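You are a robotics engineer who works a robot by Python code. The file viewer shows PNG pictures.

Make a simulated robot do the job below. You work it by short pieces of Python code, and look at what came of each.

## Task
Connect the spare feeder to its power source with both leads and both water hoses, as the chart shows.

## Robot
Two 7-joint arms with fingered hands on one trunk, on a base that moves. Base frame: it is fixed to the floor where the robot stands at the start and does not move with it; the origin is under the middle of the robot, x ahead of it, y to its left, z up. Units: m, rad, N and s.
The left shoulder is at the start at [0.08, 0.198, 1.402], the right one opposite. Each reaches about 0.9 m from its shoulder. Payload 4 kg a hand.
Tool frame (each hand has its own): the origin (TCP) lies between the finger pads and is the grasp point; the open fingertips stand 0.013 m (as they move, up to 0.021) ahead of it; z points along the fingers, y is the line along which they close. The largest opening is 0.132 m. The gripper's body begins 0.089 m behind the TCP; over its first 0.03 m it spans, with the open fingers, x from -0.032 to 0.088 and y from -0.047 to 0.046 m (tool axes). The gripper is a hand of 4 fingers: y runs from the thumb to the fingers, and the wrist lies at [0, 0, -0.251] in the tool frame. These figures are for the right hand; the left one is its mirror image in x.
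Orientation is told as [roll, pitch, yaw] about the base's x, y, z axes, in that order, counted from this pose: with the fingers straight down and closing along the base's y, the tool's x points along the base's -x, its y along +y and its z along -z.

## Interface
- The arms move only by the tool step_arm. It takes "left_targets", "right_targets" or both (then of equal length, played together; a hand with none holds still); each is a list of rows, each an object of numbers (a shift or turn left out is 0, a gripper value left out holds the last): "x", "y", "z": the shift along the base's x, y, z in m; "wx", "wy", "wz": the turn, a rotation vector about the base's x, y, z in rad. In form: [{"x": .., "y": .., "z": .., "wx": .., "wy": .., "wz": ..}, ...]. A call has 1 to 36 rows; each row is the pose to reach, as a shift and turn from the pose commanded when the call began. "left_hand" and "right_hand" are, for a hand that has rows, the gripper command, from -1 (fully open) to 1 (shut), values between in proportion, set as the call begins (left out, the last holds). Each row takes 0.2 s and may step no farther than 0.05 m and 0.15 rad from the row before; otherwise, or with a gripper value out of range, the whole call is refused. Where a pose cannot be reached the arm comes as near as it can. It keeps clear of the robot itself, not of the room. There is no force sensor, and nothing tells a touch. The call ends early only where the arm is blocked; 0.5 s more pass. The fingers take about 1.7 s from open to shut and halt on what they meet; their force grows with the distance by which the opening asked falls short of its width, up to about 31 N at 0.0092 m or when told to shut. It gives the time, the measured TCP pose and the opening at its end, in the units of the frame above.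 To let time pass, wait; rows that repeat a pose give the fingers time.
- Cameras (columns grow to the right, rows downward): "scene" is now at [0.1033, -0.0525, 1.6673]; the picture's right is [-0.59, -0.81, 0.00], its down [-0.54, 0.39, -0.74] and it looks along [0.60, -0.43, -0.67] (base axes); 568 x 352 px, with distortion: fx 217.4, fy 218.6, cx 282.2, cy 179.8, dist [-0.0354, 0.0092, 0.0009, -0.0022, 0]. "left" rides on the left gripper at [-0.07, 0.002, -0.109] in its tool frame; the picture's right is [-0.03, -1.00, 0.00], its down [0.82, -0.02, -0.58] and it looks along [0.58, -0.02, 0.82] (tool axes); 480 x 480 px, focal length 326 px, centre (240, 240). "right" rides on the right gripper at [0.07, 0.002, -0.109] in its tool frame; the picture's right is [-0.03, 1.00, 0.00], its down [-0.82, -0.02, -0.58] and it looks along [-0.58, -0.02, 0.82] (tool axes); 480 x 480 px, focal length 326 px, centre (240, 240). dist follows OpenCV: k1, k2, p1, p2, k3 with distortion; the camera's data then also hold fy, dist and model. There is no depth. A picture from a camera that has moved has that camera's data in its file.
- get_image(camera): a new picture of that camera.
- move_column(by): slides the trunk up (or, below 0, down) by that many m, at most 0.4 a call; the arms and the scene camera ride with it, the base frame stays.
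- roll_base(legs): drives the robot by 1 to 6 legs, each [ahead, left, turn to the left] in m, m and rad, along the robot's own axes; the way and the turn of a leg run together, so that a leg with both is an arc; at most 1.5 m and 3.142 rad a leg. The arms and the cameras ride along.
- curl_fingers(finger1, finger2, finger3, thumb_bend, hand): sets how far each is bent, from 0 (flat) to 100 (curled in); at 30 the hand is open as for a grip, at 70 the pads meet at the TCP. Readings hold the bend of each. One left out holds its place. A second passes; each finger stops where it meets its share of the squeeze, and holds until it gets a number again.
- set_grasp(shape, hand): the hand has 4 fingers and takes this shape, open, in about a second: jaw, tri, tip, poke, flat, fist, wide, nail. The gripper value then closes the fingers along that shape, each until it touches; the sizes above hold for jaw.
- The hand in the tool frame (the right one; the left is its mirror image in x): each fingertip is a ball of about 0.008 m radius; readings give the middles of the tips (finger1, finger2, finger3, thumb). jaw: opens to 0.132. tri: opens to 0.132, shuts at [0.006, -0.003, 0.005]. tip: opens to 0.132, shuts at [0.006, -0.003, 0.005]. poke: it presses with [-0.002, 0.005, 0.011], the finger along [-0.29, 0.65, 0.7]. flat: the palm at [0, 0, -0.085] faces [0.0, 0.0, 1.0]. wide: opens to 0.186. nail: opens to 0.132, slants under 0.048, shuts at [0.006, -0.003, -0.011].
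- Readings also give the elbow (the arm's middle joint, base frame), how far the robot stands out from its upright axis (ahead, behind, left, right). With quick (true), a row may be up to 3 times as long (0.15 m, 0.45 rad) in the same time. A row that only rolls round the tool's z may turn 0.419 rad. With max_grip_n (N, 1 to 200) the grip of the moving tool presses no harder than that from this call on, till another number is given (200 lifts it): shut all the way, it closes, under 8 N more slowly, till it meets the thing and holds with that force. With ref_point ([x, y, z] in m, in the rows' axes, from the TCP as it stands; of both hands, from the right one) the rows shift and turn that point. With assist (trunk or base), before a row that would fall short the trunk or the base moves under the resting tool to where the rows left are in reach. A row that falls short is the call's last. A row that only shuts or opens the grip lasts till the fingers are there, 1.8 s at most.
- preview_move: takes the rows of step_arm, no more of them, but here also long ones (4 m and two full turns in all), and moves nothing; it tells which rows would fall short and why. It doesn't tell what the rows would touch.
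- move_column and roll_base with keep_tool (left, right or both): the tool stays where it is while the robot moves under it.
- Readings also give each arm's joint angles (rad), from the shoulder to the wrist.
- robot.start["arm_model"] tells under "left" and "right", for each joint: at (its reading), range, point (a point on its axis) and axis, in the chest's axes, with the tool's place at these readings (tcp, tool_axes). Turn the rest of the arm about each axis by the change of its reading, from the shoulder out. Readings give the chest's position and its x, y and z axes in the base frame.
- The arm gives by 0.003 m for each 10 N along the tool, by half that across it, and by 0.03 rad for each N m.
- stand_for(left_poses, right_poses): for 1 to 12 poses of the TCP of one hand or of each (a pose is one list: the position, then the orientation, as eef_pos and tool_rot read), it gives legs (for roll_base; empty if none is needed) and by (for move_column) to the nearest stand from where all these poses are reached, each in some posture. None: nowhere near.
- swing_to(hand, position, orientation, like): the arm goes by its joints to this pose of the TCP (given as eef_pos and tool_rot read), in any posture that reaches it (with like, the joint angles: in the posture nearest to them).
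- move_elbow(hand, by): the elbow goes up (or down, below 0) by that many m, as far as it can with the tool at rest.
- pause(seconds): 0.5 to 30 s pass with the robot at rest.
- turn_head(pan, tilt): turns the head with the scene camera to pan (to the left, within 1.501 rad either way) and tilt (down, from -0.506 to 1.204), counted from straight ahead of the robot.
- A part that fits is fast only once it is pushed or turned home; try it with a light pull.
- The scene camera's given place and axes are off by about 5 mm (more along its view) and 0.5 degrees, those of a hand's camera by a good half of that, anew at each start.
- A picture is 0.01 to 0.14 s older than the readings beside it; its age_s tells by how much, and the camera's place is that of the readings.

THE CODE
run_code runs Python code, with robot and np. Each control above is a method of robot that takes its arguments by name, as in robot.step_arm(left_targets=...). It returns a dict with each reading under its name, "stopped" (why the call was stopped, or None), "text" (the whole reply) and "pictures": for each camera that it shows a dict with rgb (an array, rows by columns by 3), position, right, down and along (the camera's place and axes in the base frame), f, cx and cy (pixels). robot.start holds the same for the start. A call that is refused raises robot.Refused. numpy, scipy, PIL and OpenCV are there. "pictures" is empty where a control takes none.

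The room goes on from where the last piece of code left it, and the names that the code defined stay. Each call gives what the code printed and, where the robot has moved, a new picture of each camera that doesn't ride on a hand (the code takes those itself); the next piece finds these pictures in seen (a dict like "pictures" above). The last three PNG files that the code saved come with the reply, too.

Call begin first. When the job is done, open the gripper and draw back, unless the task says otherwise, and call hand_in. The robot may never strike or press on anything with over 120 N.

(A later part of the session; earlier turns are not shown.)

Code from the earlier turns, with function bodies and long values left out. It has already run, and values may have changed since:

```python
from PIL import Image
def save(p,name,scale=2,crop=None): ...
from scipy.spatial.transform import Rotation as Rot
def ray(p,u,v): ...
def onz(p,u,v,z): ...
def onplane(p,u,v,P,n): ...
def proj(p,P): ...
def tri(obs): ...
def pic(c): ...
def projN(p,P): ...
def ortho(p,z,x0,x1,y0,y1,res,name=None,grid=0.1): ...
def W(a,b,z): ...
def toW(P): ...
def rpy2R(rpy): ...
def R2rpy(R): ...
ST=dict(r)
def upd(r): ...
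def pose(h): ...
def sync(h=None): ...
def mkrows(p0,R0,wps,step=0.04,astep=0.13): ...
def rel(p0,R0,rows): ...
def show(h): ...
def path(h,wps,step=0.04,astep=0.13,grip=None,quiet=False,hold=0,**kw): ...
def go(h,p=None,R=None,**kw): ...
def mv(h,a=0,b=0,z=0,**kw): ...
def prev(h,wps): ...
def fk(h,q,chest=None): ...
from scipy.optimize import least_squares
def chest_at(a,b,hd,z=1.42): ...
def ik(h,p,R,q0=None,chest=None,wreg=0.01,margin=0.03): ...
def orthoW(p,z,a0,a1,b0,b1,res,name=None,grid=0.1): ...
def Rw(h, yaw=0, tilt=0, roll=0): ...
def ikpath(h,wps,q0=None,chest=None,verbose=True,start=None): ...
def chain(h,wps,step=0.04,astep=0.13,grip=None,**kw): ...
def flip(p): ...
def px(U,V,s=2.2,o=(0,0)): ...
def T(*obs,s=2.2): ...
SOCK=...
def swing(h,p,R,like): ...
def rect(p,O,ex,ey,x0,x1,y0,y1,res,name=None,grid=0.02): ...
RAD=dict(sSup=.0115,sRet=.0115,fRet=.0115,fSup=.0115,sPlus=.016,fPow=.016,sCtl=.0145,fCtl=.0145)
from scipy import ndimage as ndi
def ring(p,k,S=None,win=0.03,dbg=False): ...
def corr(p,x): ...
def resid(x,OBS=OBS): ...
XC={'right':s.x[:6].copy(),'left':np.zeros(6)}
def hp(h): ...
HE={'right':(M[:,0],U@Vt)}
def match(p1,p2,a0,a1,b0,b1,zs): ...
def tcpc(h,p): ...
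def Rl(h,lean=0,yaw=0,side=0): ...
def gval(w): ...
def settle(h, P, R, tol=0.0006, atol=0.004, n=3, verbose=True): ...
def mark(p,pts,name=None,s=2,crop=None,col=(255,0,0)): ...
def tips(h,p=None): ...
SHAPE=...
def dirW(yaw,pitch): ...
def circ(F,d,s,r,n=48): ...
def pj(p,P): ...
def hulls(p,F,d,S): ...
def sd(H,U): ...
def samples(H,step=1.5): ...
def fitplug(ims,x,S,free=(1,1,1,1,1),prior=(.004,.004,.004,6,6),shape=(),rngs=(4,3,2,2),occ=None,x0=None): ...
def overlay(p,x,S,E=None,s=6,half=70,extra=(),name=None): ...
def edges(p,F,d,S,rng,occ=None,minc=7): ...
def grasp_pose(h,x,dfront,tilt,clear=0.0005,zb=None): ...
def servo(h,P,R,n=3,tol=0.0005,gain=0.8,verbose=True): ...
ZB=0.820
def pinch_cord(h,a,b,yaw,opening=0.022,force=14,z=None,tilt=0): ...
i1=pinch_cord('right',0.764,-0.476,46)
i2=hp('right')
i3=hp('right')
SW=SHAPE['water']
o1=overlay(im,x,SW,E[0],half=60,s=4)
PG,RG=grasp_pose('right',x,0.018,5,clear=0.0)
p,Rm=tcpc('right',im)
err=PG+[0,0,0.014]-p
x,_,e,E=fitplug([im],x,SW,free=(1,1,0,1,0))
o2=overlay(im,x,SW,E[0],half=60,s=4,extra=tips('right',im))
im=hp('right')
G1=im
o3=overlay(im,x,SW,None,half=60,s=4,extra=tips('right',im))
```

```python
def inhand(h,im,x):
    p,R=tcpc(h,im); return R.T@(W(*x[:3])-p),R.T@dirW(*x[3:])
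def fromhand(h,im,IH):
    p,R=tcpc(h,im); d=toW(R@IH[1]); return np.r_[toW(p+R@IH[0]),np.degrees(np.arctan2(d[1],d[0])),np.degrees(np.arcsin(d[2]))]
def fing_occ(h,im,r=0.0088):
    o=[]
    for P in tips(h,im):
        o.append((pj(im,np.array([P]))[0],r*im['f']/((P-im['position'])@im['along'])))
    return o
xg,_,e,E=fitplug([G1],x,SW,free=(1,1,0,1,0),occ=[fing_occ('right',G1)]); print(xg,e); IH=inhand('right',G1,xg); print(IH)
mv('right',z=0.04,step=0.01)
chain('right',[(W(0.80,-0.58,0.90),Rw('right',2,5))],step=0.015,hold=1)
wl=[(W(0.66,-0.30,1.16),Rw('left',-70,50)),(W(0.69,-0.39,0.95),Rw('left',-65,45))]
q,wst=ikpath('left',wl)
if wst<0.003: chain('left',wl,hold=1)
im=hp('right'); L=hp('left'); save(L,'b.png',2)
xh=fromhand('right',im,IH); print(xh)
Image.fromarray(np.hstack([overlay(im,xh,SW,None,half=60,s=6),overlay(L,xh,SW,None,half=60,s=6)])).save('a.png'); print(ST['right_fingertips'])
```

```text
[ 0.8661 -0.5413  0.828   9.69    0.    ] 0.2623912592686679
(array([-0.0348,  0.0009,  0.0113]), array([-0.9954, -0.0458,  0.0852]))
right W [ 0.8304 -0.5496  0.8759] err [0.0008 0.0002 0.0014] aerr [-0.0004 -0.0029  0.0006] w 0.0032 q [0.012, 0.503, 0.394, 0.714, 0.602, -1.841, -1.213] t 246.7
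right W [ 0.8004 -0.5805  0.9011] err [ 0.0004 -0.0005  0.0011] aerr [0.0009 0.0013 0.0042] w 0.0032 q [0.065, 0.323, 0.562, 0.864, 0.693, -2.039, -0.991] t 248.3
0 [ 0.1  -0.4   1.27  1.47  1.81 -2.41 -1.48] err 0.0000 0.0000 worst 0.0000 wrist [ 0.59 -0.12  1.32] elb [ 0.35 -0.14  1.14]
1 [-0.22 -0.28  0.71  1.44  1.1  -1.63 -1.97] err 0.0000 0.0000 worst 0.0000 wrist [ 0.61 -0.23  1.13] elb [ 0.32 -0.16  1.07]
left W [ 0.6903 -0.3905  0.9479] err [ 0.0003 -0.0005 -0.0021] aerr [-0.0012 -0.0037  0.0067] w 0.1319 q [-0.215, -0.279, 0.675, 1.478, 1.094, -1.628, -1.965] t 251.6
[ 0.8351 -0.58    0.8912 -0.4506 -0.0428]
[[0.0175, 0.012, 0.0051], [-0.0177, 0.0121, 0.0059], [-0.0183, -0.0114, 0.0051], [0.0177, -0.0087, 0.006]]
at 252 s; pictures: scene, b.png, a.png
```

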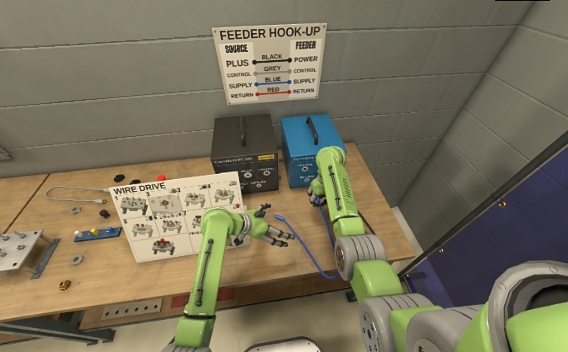

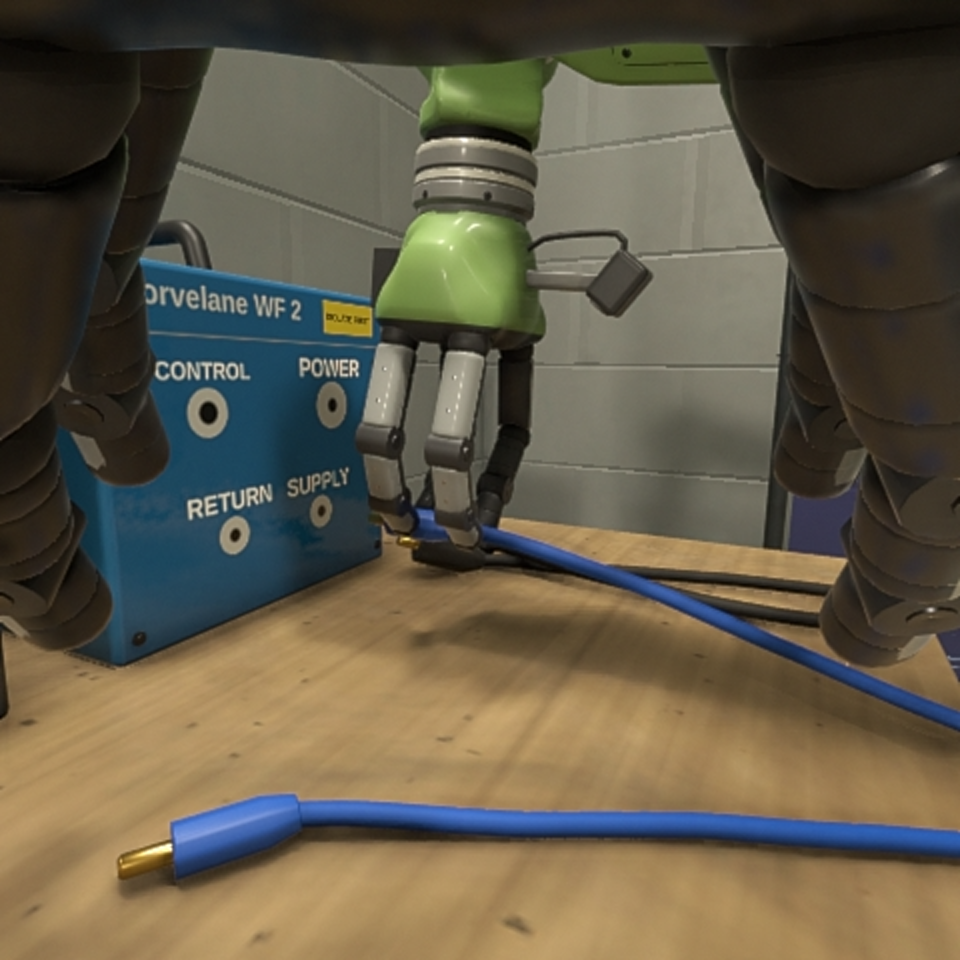

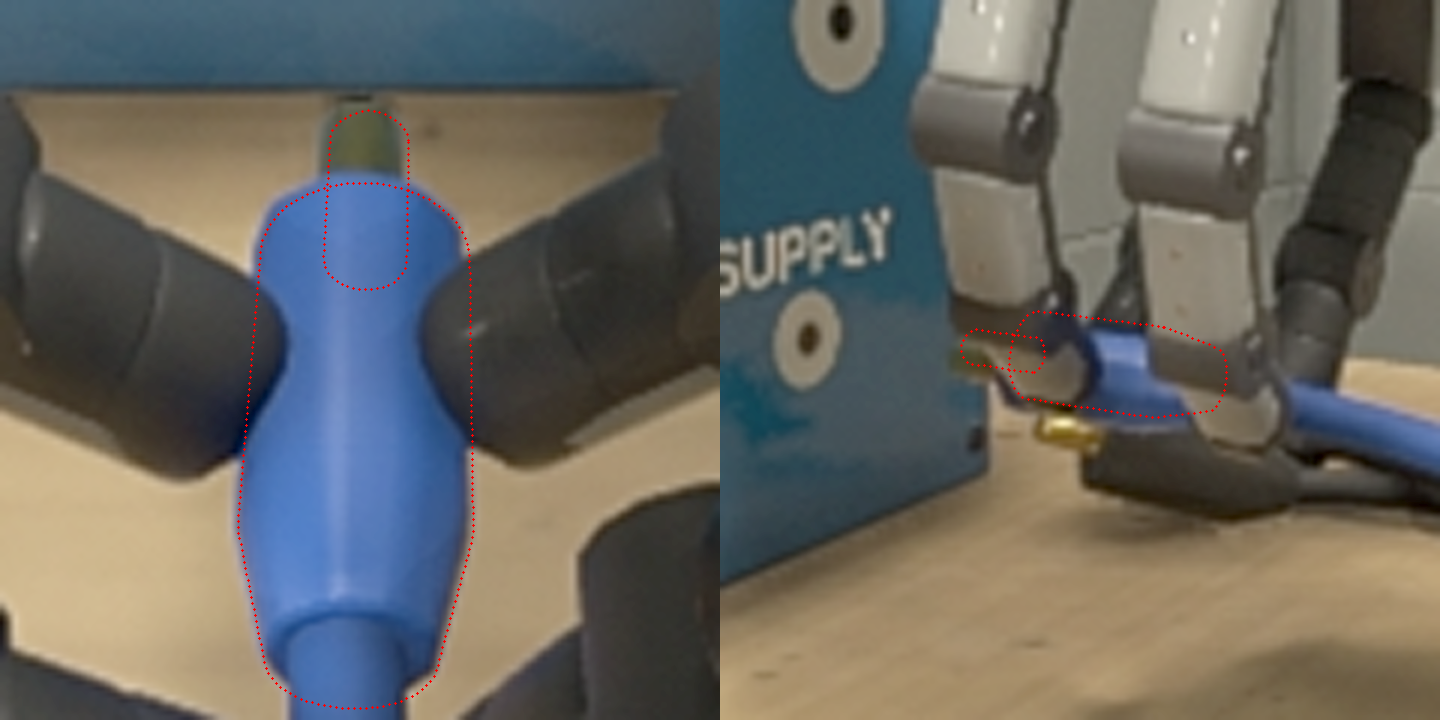

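```python
CALL=[L['raw']]; CALL[0]['tcp']=L['tcp']
chain('right',[(W(0.815,-0.565,0.86),Rw('right',10,4)),(W(0.815,-0.565,0.839),Rw('right',10,3))],step=0.008,hold=1)
go('right',grip=gval(0.035),hold=3,quiet=True)
chain('right',[(W(0.79,-0.57,0.92),Rw('right',-65,0))],step=0.02)
r=upd(robot.set_grasp(shape='nail',hand='right'))
ims=[]
for w in [0.04,0.026,0.014]:
    go('right',grip=gval(w),hold=4,quiet=True); print(w,ST['right_gripper_width'],ST['right_bend'],ST['right_fingertips'])
    L=hp('left'); p,R=pose('right')
    ims.append(rect(L,p+R[:,0]*0.018,-R[:,1],-R[:,2],-0.06,0.06,-0.03,0.07,0.00025,grid=0.01))
ims2=hp('right')
Image.fromarray(np.hstack(ims)).save('a.png'); save(ims2,'b.png',2)
```

```text
right W [ 0.816  -0.5651  0.8399] err [ 0.001  -0.0001  0.0009] aerr [ 0.0008 -0.0046  0.0015] w 0.0032 q [0.035, 0.511, 0.325, 0.696, 0.564, -1.777, -1.23] t 254.5
right W [ 0.7895 -0.5692  0.9199] err [-0.0005  0.0008 -0.0001] aerr [-0.0039  0.0037 -0.0035] w 0.0359 q [0.038, 0.311, 0.757, 0.656, 0.737, -2.138, 0.267] t 258.8
0.04 0.0396 [62.0, 62.0, 62.0, 47.0] [[0.018, 0.028, -0.0109], [-0.0182, 0.0279, -0.0105], [-0.0179, -0.0285, -0.0113], [0.0186, -0.0285, -0.0107]]
0.026 0.0254 [68.0, 68.0, 68.0, 51.0] [[0.0182, 0.0207, -0.0106], [-0.0187, 0.019, -0.0112], [-0.018, -0.0214, -0.0109], [0.0185, -0.0214, -0.0114]]
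0.014 0.0129 [71.0, 71.0, 71.0, 56.0] [[0.0181, 0.0151, -0.0108], [-0.0173, 0.0148, -0.0113], [-0.0191, -0.0147, -0.0104], [0.0179, -0.0142, -0.0112]]
at 267 s; pictures: scene, a.png, b.png
```

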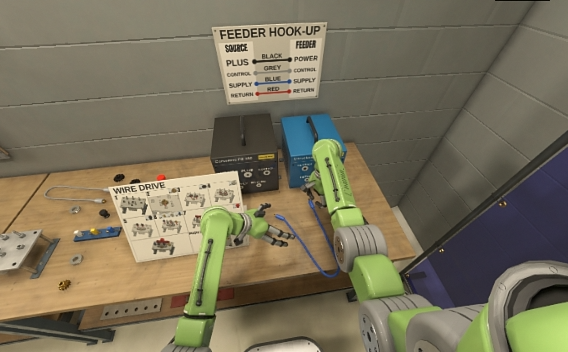

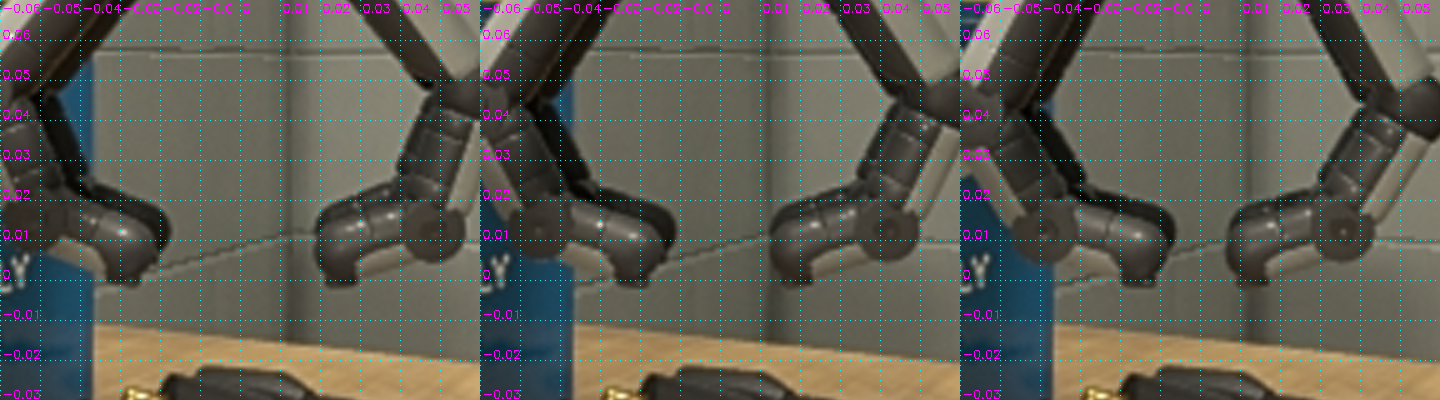

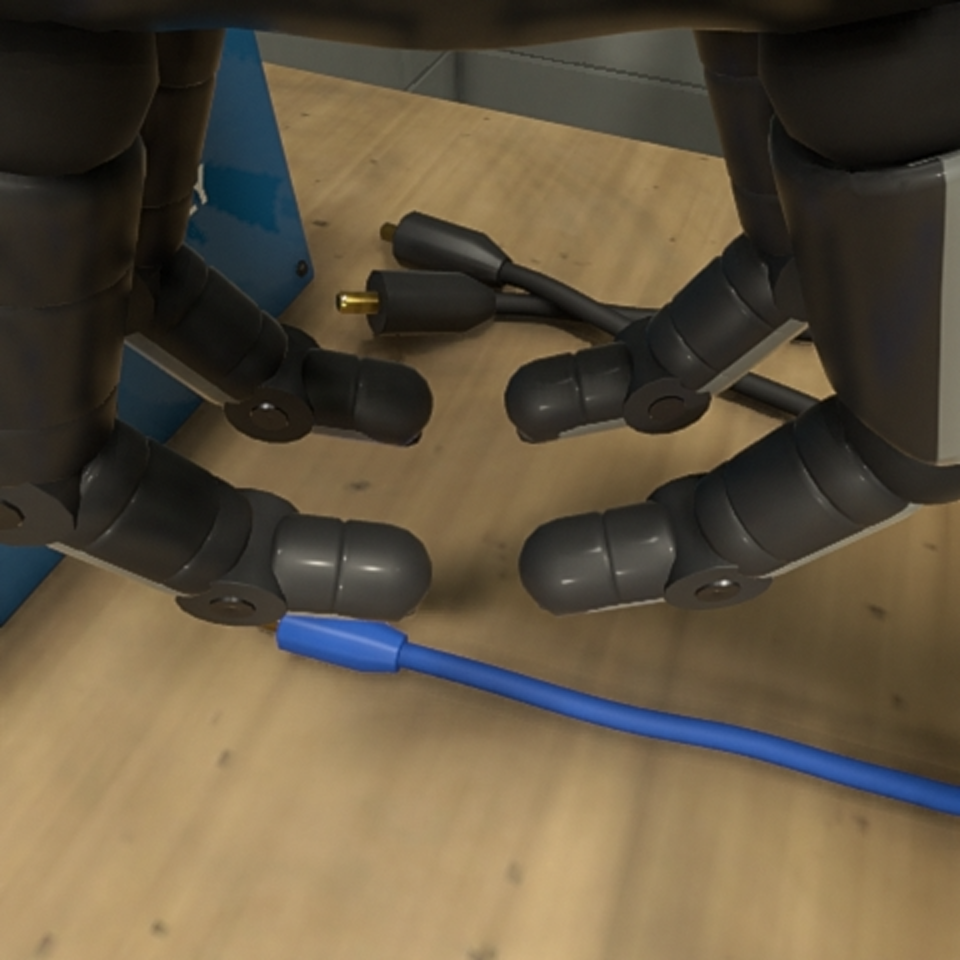

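```python
r=upd(robot.set_grasp(shape='jaw',hand='right'))
chain('right',[(W(0.74,-0.74,1.0),Rw('right',0,5))],grip=gval(0.04))
views=[((0.72,-0.42,0.95),(-50,40,0)),((0.74,-0.44,1.0),(-30,35,-20)),((0.68,-0.42,0.98),(-20,30,0)),((0.70,-0.40,1.02),(-45,25,15)),((0.66,-0.39,0.95),(-55,45,-10))]
for P,(y,t,ro) in views:
    w=[(W(*P),Rw('left',y,t,ro))]; q,wst=ikpath('left',w,verbose=False)
    if wst>0.003: print('skip'); continue
    if not chain('left',w,hold=2): break
    L=hp('left'); L['raw']['tcp']=L['tcp']; CALL.append(L['raw'])
OL=[]
for i,c in enumerate(CALL):
    for k in SOCK:
        d=ring(c,k)
        if d is not None and d[3]<0.0003: OL.append((i,k,d[0]))
def residL(x):
    cs=[corr(c,x) for c in CALL]
    return np.r_[np.concatenate([proj(cs[i],W(*SOCK[k]))-uv for i,k,uv in OL]),x[:3]/0.003*0.3,x[3:6]/0.005*0.3]
s=least_squares(residL,np.zeros(6),loss='soft_l1',f_scale=0.5); print(s.x,np.std(s.fun),np.std(residL(np.zeros(6))))
for (i,k,uv),e in zip(OL,s.fun[:-6].reshape(-1,2)): print(i,k,np.round(e,2),end='; ')
ims=[c['rgb'] for c in CALL]
while len(ims)<6: ims.append(ims[0]*0)
Image.fromarray(np.vstack([np.hstack(ims[i:i+3]) for i in (0,3)])).save('a.png')
```

```text
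right W [ 0.7406 -0.7423  1.    ] err [ 0.0006 -0.0023  0.    ] aerr [-0.002  -0.0007 -0.0002] w 0.0405 q [0.401, 0.195, 0.883, 0.92, 1.0, -2.473, -0.997] t 270.0
left W [ 0.7218 -0.4227  0.9499] err [ 0.0018 -0.0027 -0.0001] aerr [ 0.0019 -0.0004  0.0034] w 0.1319 q [-0.389, -0.204, 0.698, 1.417, 0.757, -1.522, -1.599] t 271.7
left W [ 0.7412 -0.4426  0.9991] err [ 0.0012 -0.0026 -0.0009] aerr [ 0.0018 -0.0003  0.0071] w 0.1319 q [-0.387, -0.106, 0.829, 1.274, 0.873, -1.682, -1.03] t 273.0
left W [ 0.6823 -0.4192  0.979 ] err [ 0.0023  0.0008 -0.001 ] aerr [ 0.0031 -0.0016  0.0035] w 0.1319 q [-0.646, -0.279, 0.913, 1.401, 0.436, -1.854, -0.717] t 274.4
left W [ 0.702  -0.4029  1.0196] err [ 0.002  -0.0029 -0.0004] aerr [ 0.0003 -0.0027  0.001 ] w 0.1319 q [-0.595, -0.208, 0.958, 1.382, 0.517, -2.021, -1.196] t 275.8
left W [ 0.661  -0.3904  0.9489] err [ 0.001  -0.0004 -0.0011] aerr [-0.0031 -0.0035  0.0027] w 0.1319 q [-0.229, -0.417, 0.763, 1.518, 1.093, -1.597, -1.733] t 277.2
[ 0.0067  0.0014  0.0012  0.0094 -0.0091  0.0076] 0.5175064121076152 2.388840365316208
0 fCtl [-0.5  -0.74]; 0 fPow [-0.19 -0.1 ]; 0 fRet [-0.33 -0.85]; 0 fSup [-0.2  -0.33]; 1 fCtl [-0.3   0.26]; 1 fPow [-0.18  0.58]; 1 fRet [-0.08 -0.01]; 1 fSup [-0.03  0.33]; 2 fCtl [0.13 0.6 ]; 2 fPow [0.27 0.82]; 2 fRet [0.48 0.63]; 2 fSup [0.41 0.83]; 3 sRet [ 0.58 -0.9 ]; 3 sCtl [ 0.06 -0.73]; 3 fCtl [-0.41 -0.82]; 3 fPow [-0.08 -0.73]; 3 fRet [-0.01 -0.76]; 3 fSup [ 0.06 -0.55]; 4 sRet [0.47 0.01]; 4 sCtl [0.28 0.35]; 4 fCtl [-0.26  1.03]; 4 fPow [-0.13  1.36]; 4 fRet [0.01 0.91]; 4 fSup [0.01 1.24]; 5 fCtl [-0.07 -0.28]; 5 fPow [-0.15  0.01]; 5 fRet [ 0.18 -0.61]; 5 fSup [ 0.03 -0.33];
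at 277 s; pictures: scene, a.png
```

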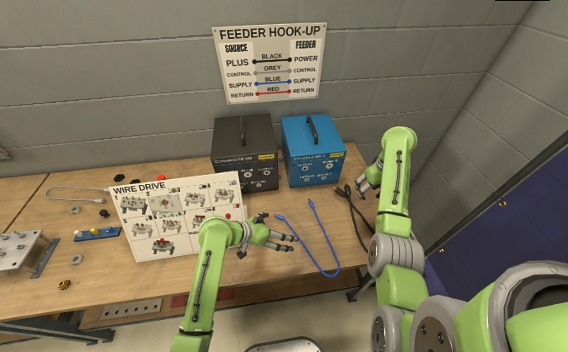

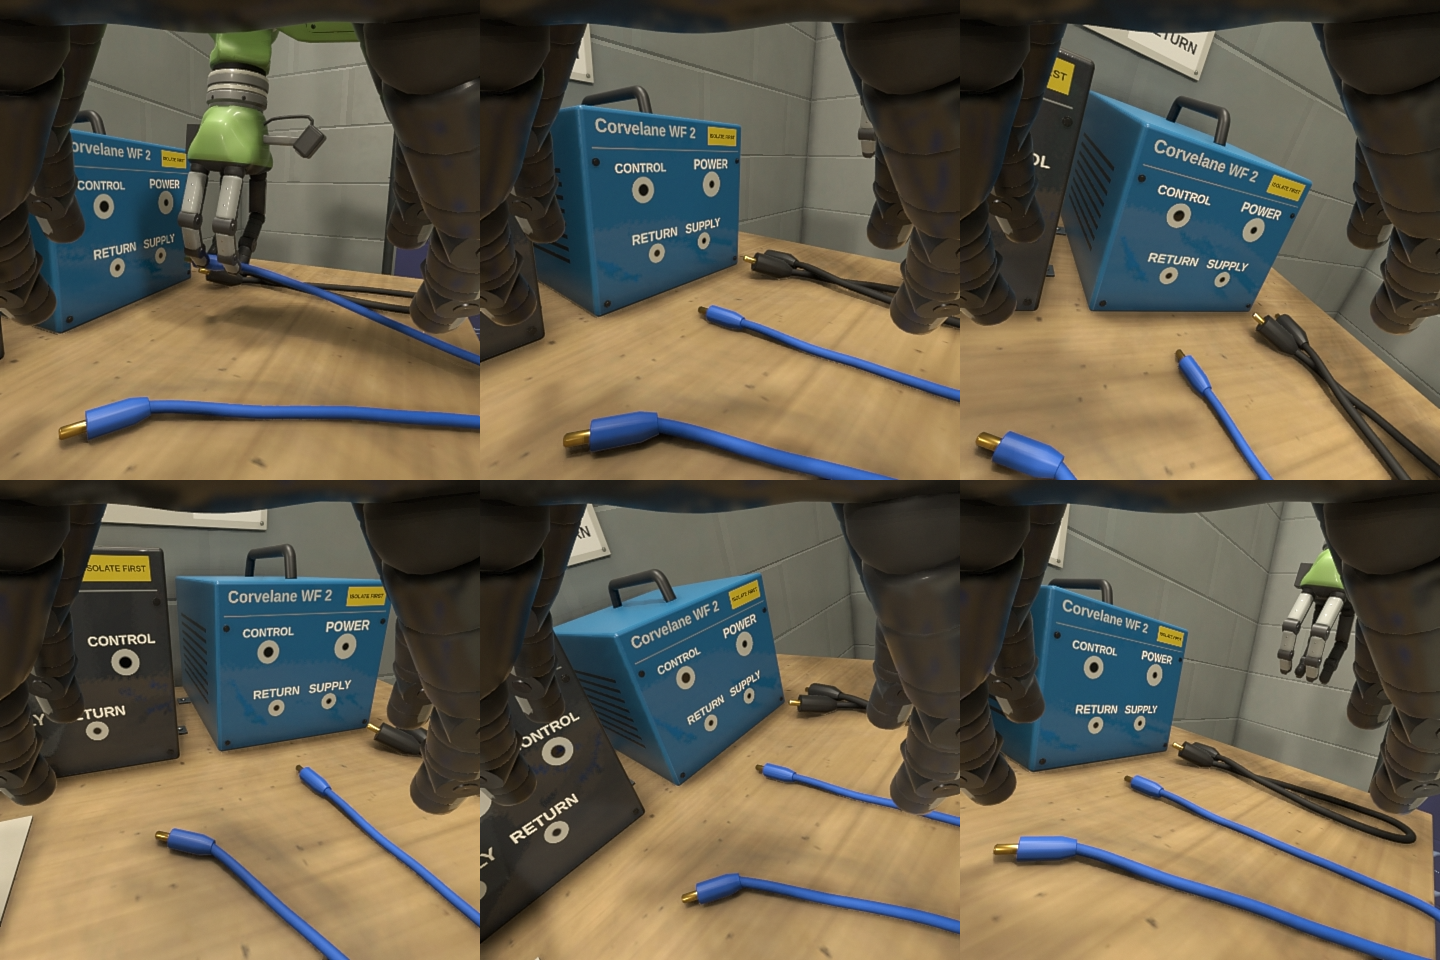

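```python
XC['left']=s.x.copy()
M=[]
for c in CALL:
    cc=corr(c,XC['left']); p,R=c['tcp']; M.append(np.c_[R.T@(cc['position']-p),R.T@cc['right'],R.T@cc['down'],R.T@cc['along']])
M=np.mean(M,0); U,_,Vt=np.linalg.svd(M[:,1:]); HE['left']=(M[:,0],U@Vt); print(HE['left'])
chain('left',[(W(0.70,-0.39,0.96),Rw('left',-62,42))])
def grab_plug(h,x,S,dfront,tilt,opening,force=200,zoff=0.0,fit=True,hover=0.04):
    x=np.array(x,float); os_=[]; half=60 if S['R']<0.01 else 80; sc=480//(2*half)
    PG,RG=grasp_pose(h,x,dfront,tilt,clear=zoff)
    chain(h,[(PG+[0,0,hover],RG)],grip=gval(opening),hold=3,step=0.025,quiet=True)
    im=hp(h)
    if fit:
        x,_,e,E=fitplug([im],x,S,free=(1,1,0,1,0),rngs=(8,5,3,2,2),occ=[fing_occ(h,im)]); print(x,e); os_.append(overlay(im,x,S,E[0],half=half,s=sc))
    PG,RG=grasp_pose(h,x,dfront,tilt,clear=zoff); print(toW(PG))
    chain(h,[(PG+[0,0,0.014],RG)],hold=2,step=0.012,quiet=True)
    im=hp(h); p,Rm=tcpc(h,im); err=PG+[0,0,0.014]-p; print('err',toW(err)*1000); err[2]=0
    chain(h,[(PG+err*0.8+[0,0,-0.001],RG)],hold=2,step=0.004)
    im=hp(h); print(toW(tcpc(h,im)[0]))
    x,_,e,E=fitplug([im],x,S,free=(1,1,0,1,0),occ=[fing_occ(h,im)]); print(x,e); os_.append(overlay(im,x,S,E[0],half=half,s=sc,extra=tips(h,im)))
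    go(h,grip=1,hold=3,max_grip_n=force); print(ST[h+'_fingertips'],ST[h+'_bend'])
    im=hp(h)
    x,_,e,E=fitplug([im],x,S,free=(1,1,0,1,0),occ=[fing_occ(h,im)]); print(x,e); os_.append(overlay(im,x,S,E[0],half=half,s=sc,extra=tips(h,im)))
    IH=inhand(h,im,x); print('IH',IH)
    return x,IH,os_
chain('right',[(W(0.80,-0.60,0.93),Rw('right',8,2))])
x,IH,os_=grab_plug('right',[0.851,-0.559,ZB+0.008,8,0],SW,0.019,1.5,0.03)
mv('right',z=0.03,step=0.008,hold=3); im=hp('right'); print(ST['right_fingertips'])
os_.append(overlay(im,fromhand('right',im,IH),SW,None,half=60,s=4))
Image.fromarray(np.vstack([np.hstack(os_[:2]),np.hstack(os_[2:])])).save('a.png')
```

```text
(array([-0.0696,  0.0082, -0.1075]), array([[ 0.0245, -0.8108,  0.5848],
       [ 0.9996,  0.0129, -0.024 ],
       [ 0.0119,  0.5851,  0.8108]]))
left W [ 0.7003 -0.3903  0.9606] err [ 0.0003 -0.0003  0.0006] aerr [ 0.0032 -0.0017  0.0042] w 0.1319 q [-0.246, -0.269, 0.759, 1.428, 1.031, -1.674, -1.852] t 278.2
right W [ 0.7978 -0.6013  0.9331] err [-0.0022 -0.0013  0.0031] aerr [-0.002   0.0067  0.0023] w 0.0406 q [0.101, 0.365, 0.641, 0.805, 0.799, -2.227, -1.019] t 279.7
[ 0.8512 -0.5595  0.828   7.6988  0.    ] 0.08291138311707869
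[ 0.8144 -0.5644  0.834 ]
err [ 0.9128 -0.2392 -1.1204]
right W [ 0.8135 -0.5653  0.8337] err [-0.0015 -0.0007  0.0007] aerr [0.0027 0.0026 0.0057] w 0.0297 q [0.033, 0.541, 0.321, 0.658, 0.571, -1.806, -1.178] t 283.5
[ 0.8132 -0.566   0.8347]
[ 0.8506 -0.5592  0.828   7.7031  0.    ] 0.12914729657103408
right W [ 0.8131 -0.5655  0.8368] err [-0.002  -0.0009  0.0038] aerr [0.0007 0.0023 0.0057] w 0.0032 q [0.033, 0.546, 0.319, 0.656, 0.569, -1.806, -1.178] t 285.2
[[0.0178, 0.0117, 0.0058], [-0.0182, 0.0152, 0.0041], [-0.0179, -0.01, 0.0043], [0.0181, -0.0081, 0.0059]] [67.0, 66.0, 69.0, 70.0]
[ 0.8507 -0.5575  0.828   8.053   0.    ] 0.39548695465256856
IH (array([-0.0369,  0.0032,  0.0075]), array([-0.9997,  0.0008,  0.0236]))
right W [ 0.8137 -0.5648  0.8636] err [-0.0014 -0.0002  0.0006] aerr [-0.0006 -0.0029  0.0046] w 0.0036 q [0.031, 0.496, 0.417, 0.696, 0.627, -1.925, -1.121] t 287.2
[[0.0178, 0.0117, 0.0058], [-0.0174, 0.0142, 0.0044], [-0.0179, -0.01, 0.0043], [0.0181, -0.0081, 0.0059]]
at 287 s; pictures: scene, a.png
```

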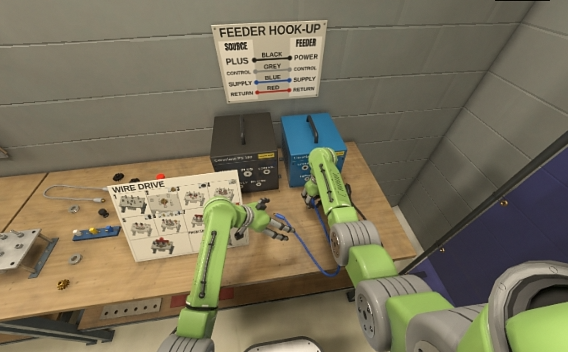

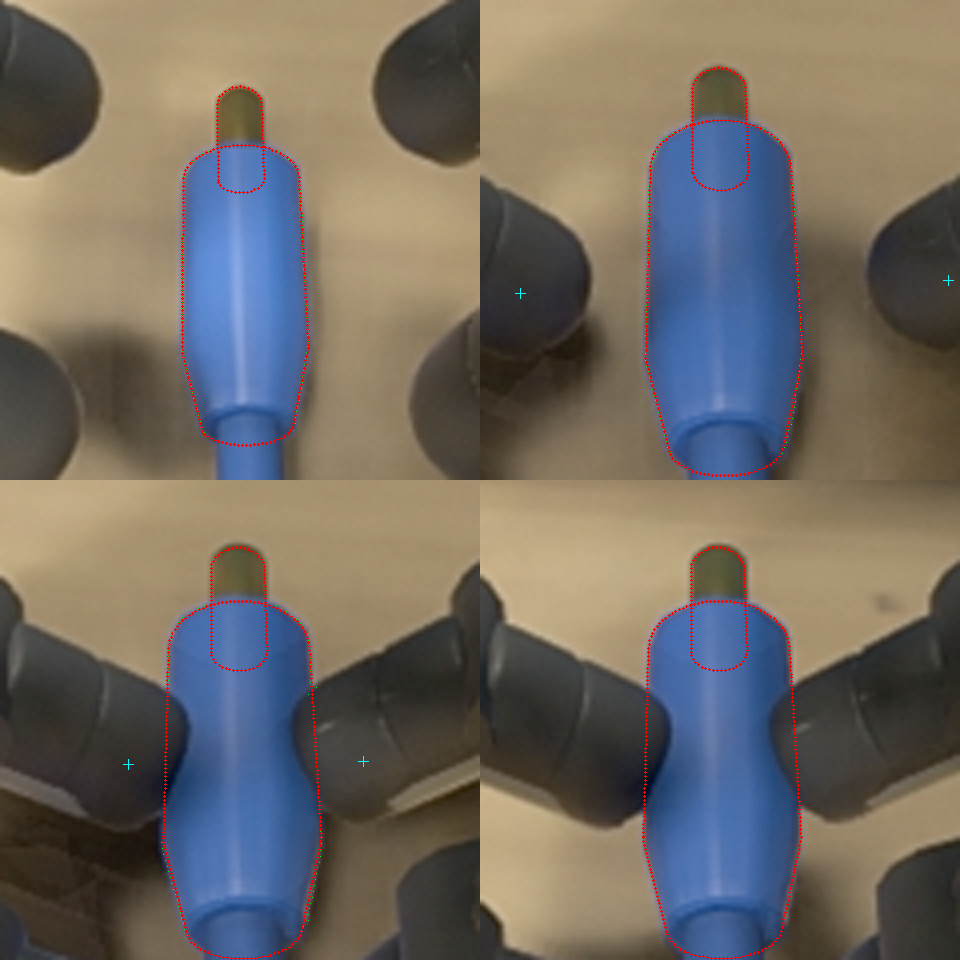

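```python
def hand_for(h,IH,Ftarget,yaw=0.2,pitch=0,roll=0):
    # hand pose that puts the plug's front centre at Ftarget (bench frame) along (yaw,pitch), hand rolled about that axis
    d=dirW(yaw,pitch); R0=Rw(h,yaw,pitch,0); a=R0@IH[1]
    v=np.cross(a,d); ang=np.arctan2(np.linalg.norm(v),a@d)
    R=Rot.from_rotvec(v/(np.linalg.norm(v)+1e-12)*ang).as_matrix()@R0
    R=Rot.from_rotvec(d*np.radians(roll)).as_matrix()@R
    return W(*Ftarget)-R@IH[0],R
def both(h,IH,S,k,s=6,half=60,name='a.png',fit=False):
    im=hp(h); o='left' if h=='right' else 'right'; L=hp(o); xh=fromhand(h,im,IH)
    Image.fromarray(np.hstack([overlay(im,xh,S,None,half=half,s=s,extra=[W(*SOCK[k])]),overlay(L,xh,S,None,half=half*2//3,s=s*3//2,extra=[W(*SOCK[k])])])).save(name)
    return im,L,xh
k='fSup'; Sk=SOCK[k]
P,R=hand_for('right',IH,Sk-[0.015+0.03,0,0],pitch=1.5)
chain('right',[(P+[0,0,0.0],R)],step=0.012,hold=2)
wl=[(W(0.80,-0.47,0.95),Rw('left',-75,30))]; q,wst=ikpath('left',wl)
chain('left',wl,step=0.02,hold=2)
im,L,xh=both('right',IH,SW,k); print(xh, ST['right_fingertips']); save(L,'b.png',2); save(im,'c.png',2)
```

```text
right W [ 0.8547 -0.6426  0.8825] err [-0.      0.0004  0.001 ] aerr [-0.001   0.0008 -0.0017] w 0.0036 q [0.162, 0.777, 0.236, 0.508, 0.557, -1.772, -1.185] t 289.4
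0 [-0.37  0.46  0.49  0.81  0.95 -1.74 -1.96] err 0.0000 0.0000 worst 0.0000 wrist [ 0.77 -0.35  1.17] elb [ 0.48 -0.24  1.15]
left W [ 0.8023 -0.4726  0.9482] err [ 0.0023 -0.0026 -0.0018] aerr [-0.0039 -0.0064  0.0044] w 0.1319 q [-0.374, 0.447, 0.515, 0.794, 0.942, -1.714, -1.97] t 291.5
[ 0.8915 -0.6403  0.8758  0.167   1.4342] [[0.0178, 0.0117, 0.0058], [-0.0174, 0.0142, 0.0044], [-0.0179, -0.01, 0.0043], [0.0181, -0.0081, 0.0059]]
at 292 s; pictures: scene, a.png, b.png, c.png
```

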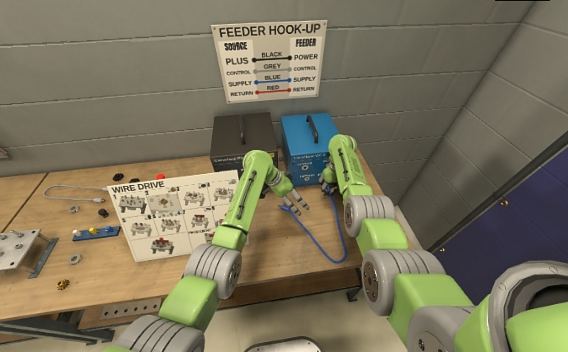

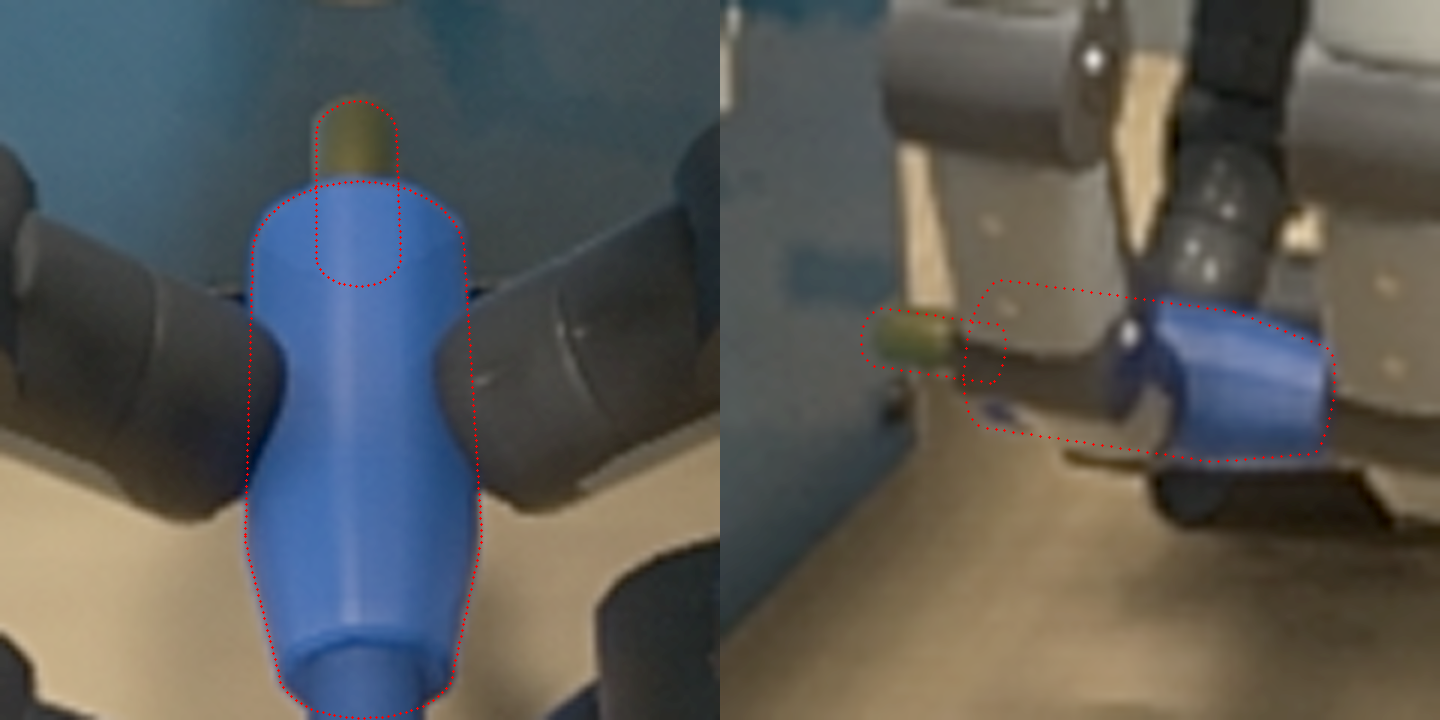

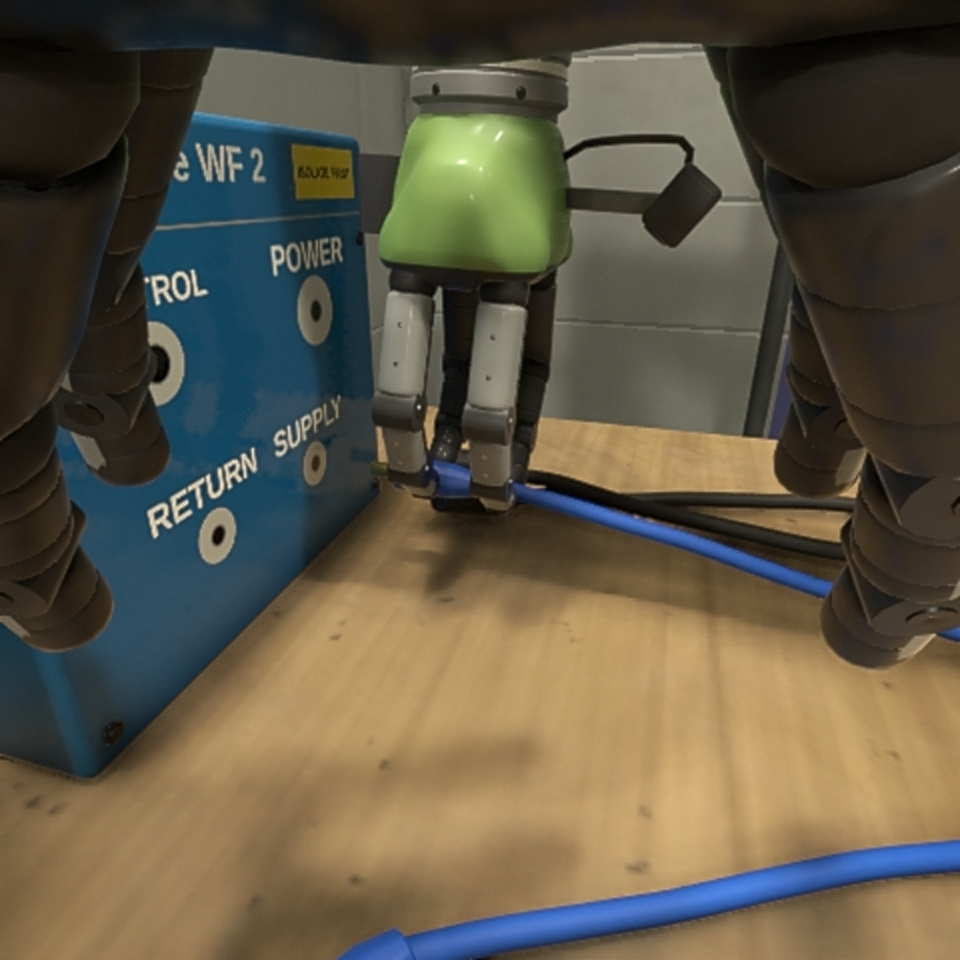

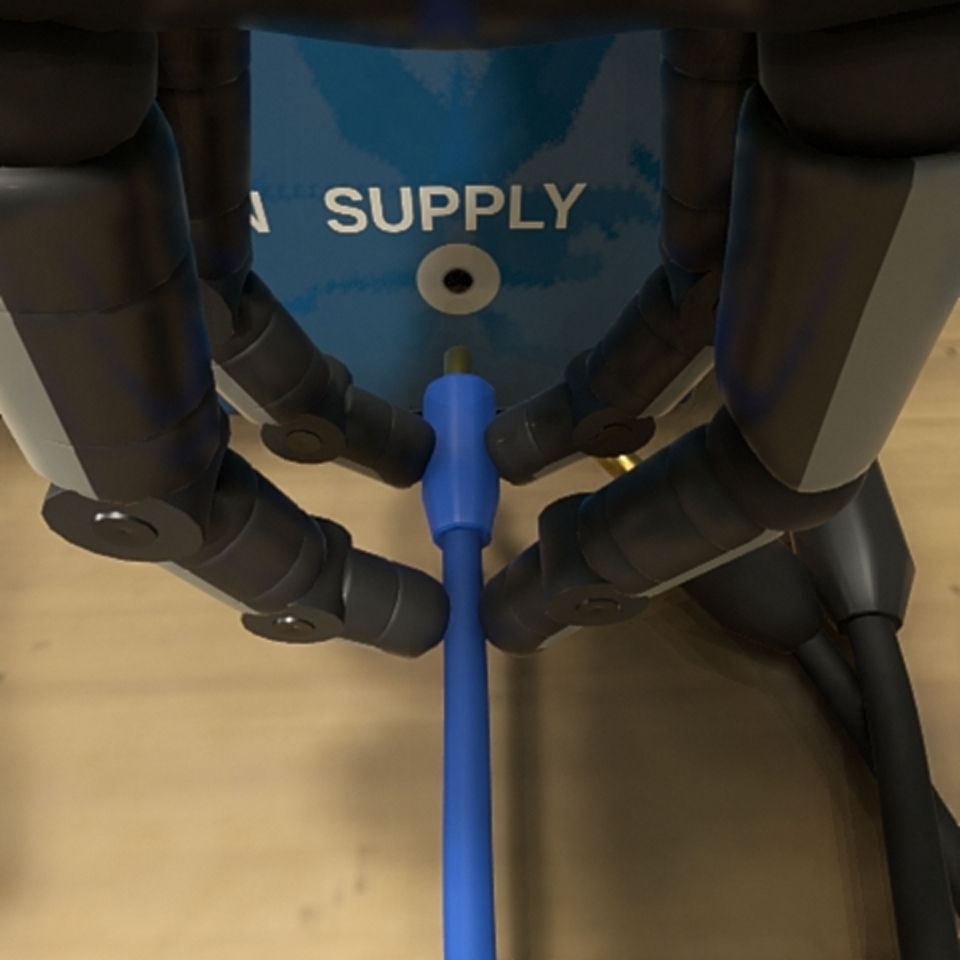

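```python
def ring2(p,k,S=None,x=None,SH=None):
    S=np.array(SOCK[k] if S is None else S); O=W(*S); ex=W(0,-1,0); ey=W(0,0,1); g=p['rgb'][...,0].astype(float)
    c=np.zeros(2); r=RAD[k]; an=np.linspace(0,2*np.pi,90,endpoint=False); D=np.c_[np.cos(an),np.sin(an)]
    H=hulls(p,W(*x[:3]),dirW(*x[3:]),SH) if x is not None else ()
    for w in (0.0035,0.002,0.0012):
        rr=r+np.linspace(-w,w,41); Q=c+D[:,None]*rr[None,:,None]; U=pj(p,(O+Q[...,:1]*ex+Q[...,1:]*ey).reshape(-1,3)).reshape(90,41,2)
        pr=ndi.map_coordinates(g,[U[...,1],U[...,0]],order=1); d=np.clip(-ndi.gaussian_filter1d(pr,2,axis=1,order=1,mode='nearest'),0,None)
        ok=(pr[:,:10].mean(1)-pr[:,-10:].mean(1))>8
        for h_ in H: ok&=(sd(h_,U[:,0])>1.5)&(sd(h_,U[:,-1])>1.5)
        d=np.where(d>0.6*d.max(1,keepdims=True),d,0)+1e-9; e=(d*rr).sum(1)/d.sum(1); P=(c+D*e[:,None])[ok]
        if len(P)<15: return None
        s=least_squares(lambda v:np.r_[np.linalg.norm(P*1000-v[:2],axis=1)-v[2],(v[2]-RAD[k]*1000)*1.0],[*(c*1000),r*1000],loss='cauchy',f_scale=0.2)
        c=s.x[:2]/1000; r=s.x[2]/1000
    return toW(O+c[0]*ex+c[1]*ey),r,len(P),np.median(abs(s.fun))
def status(h,IH,SH,k,name='a.png',other=True,refit=False):
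    im=hp(h); xh=fromhand(h,im,IH); half=50 if SH['R']<0.01 else 70; s=700//(2*half)
    if refit:
        xf,_,e,E=fitplug([im],xh,SH,free=(1,1,0,1,0),occ=[fing_occ(h,im,0.0095)],rngs=(3,2,2)); print(' refit dx mm',np.round((xf-xh)[:3]*1000,1),'dyaw %.1f'%(xf-xh)[3],'res %.2f'%e)
    rg=ring2(im,k,x=xh,SH=SH); C=SOCK[k] if rg is None else rg[0]
    tip=toW(W(*xh[:3])+dirW(*xh[3:])*SH['Lp']); off=tip-C
    print(' ring',None if rg is None else (np.round((rg[0]-SOCK[k])*1000,1),round(rg[1]*1000,1),rg[2],round(rg[3],2)),'TIP-HOLE mm',np.round(off*1000,1),'yaw,pitch',np.round(xh[3:],1),'tips',np.round(np.array(ST[h+'_fingertips'])[:,1]*1000,1))
    o=[overlay(im,xh,SH,None,half=half,s=s,extra=[W(*C)])]
    if other:
        L=hp('left' if h=='right' else 'right'); rl=ring2(L,k,x=xh,SH=SH); print(' other ring',None if rl is None else (np.round((rl[0]-SOCK[k])*1000,1),round(rl[1]*1000,1),rl[2]))
        o.append(overlay(L,xh,SH,None,half=half*7//10,s=10 if half==50 else 7,extra=[W(*SOCK[k])])); globals()['LASTL']=L
        hh=min(a.shape[0] for a in o); o=[a[:hh] for a in o]
    if name: Image.fromarray(np.hstack(o)).save(name)
    globals()['LAST']=im
    return off
off=status('right',IH,SW,k,refit=True)
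mv('right',a=-off[0]-0.005,b=-off[1],z=-off[2],step=0.006,hold=3)
off=status('right',IH,SW,k,refit=True)
```

```text
refit dx mm [0.4 0.  0. ] dyaw -0.1 res 0.17
 ring (array([ 0. , -0.6,  0.5]), np.float64(11.5), 90, np.float64(0.04)) TIP-HOLE mm [-30.5   0.2  -0.2] yaw,pitch [0.2 1.4] tips [ 11.7  14.2 -10.   -8.1]
 other ring (array([0. , 0.5, 0.1]), np.float64(11.5), 90)
right W [ 0.8801 -0.6432  0.8831] err [-0.0001  0.      0.0014] aerr [-0.     -0.0032 -0.0006] w 0.0037 q [0.155, 1.206, -0.159, 0.26, 0.438, -1.485, -1.3] t 293.9
 refit dx mm [0.4 0.1 0. ] dyaw -0.2 res 0.11
 ring (array([-0. ,  0.1,  2.6]), np.float64(11.4), 76, np.float64(0.05)) TIP-HOLE mm [-3.1 -0.3 -0.7] yaw,pitch [0.1 1.6] tips [ 11.7  14.2 -10.   -8.1]
 other ring (array([-0. , -0.9,  0.3]), np.float64(11.6), 76)
at 294 s; pictures: scene, a.png
```

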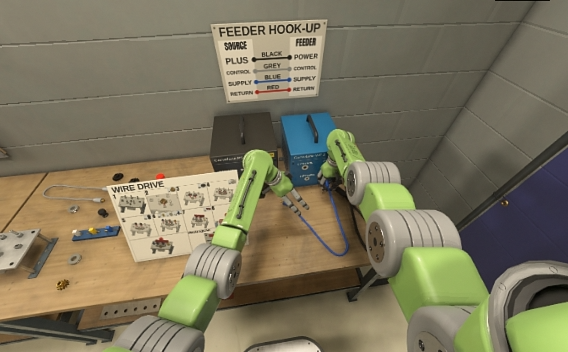

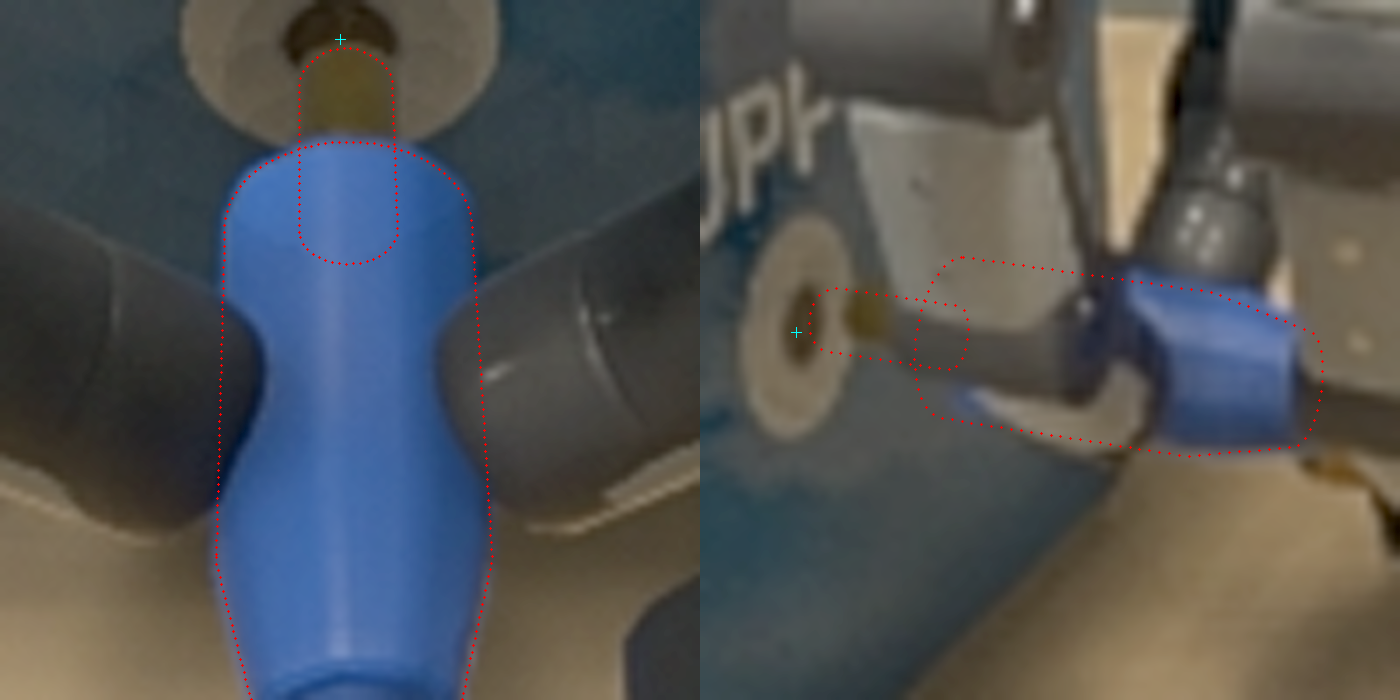

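```python
mv('right',a=-0.035,step=0.012)
mv('left',a=-0.02,z=0.02)
print(toW(ST['chest position']))
r=upd(robot.roll_base(legs=[[0.06,-0.03,0]],keep_tool='both')); print(toW(ST['chest position']))
r=upd(robot.move_column(by=-0.06,keep_tool='both')); print(toW(ST['chest position']),ST['robot x, y, heading']); 
show('right'); show('left'); sync()
off=status('right',IH,SW,k,refit=True)
```

```text
right W [ 0.8598 -0.6453  0.8828] err [ 0.0146 -0.002   0.0011] aerr [-0.      0.0018 -0.0026] w 0.0037 q [0.166, 1.421, -0.325, -0.002, 0.349, -1.225, -1.405] t 295.0
left W [ 0.7816 -0.4725  0.9668] err [ 0.0016 -0.0025 -0.0032] aerr [-0.0012 -0.0048  0.0029] w 0.1319 q [-0.389, 0.415, 0.408, 1.025, 0.979, -1.82, -1.871] t 295.8
[ 0.1897 -0.3519  1.3788]
[ 0.1975 -0.3554  1.3785]
[ 0.1967 -0.3559  1.3776] [0.0598, -0.3974, -0.345]
right W [ 0.8577 -0.6465  0.881 ] err [ 0.0125 -0.0032 -0.0007] aerr [ 0.005   0.0088 -0.0024] w 0.0037 q [0.161, 1.52, -0.485, 0.03, 0.34, -1.199, -1.41] t 298.7
left W [ 0.7831 -0.4705  0.9674] err [ 0.0031 -0.0005 -0.0026] aerr [ 0.0003 -0.0026  0.0019] w 0.1319 q [-0.387, 0.389, 0.412, 1.07, 0.997, -1.854, -1.848] t 298.7
 refit dx mm [0.3 0.1 0. ] dyaw -0.1 res 0.11
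 ring (array([0. , 0.3, 1. ]), np.float64(11.5), 90, np.float64(0.04)) TIP-HOLE mm [-26.5  -1.6  -2.2] yaw,pitch [0. 1.] tips [ 11.7  14.2 -10.   -8.1]
 other ring (array([ 0. , -1.7, -0.2]), np.float64(11.7), 90)
at 299 s; pictures: scene, a.png
```

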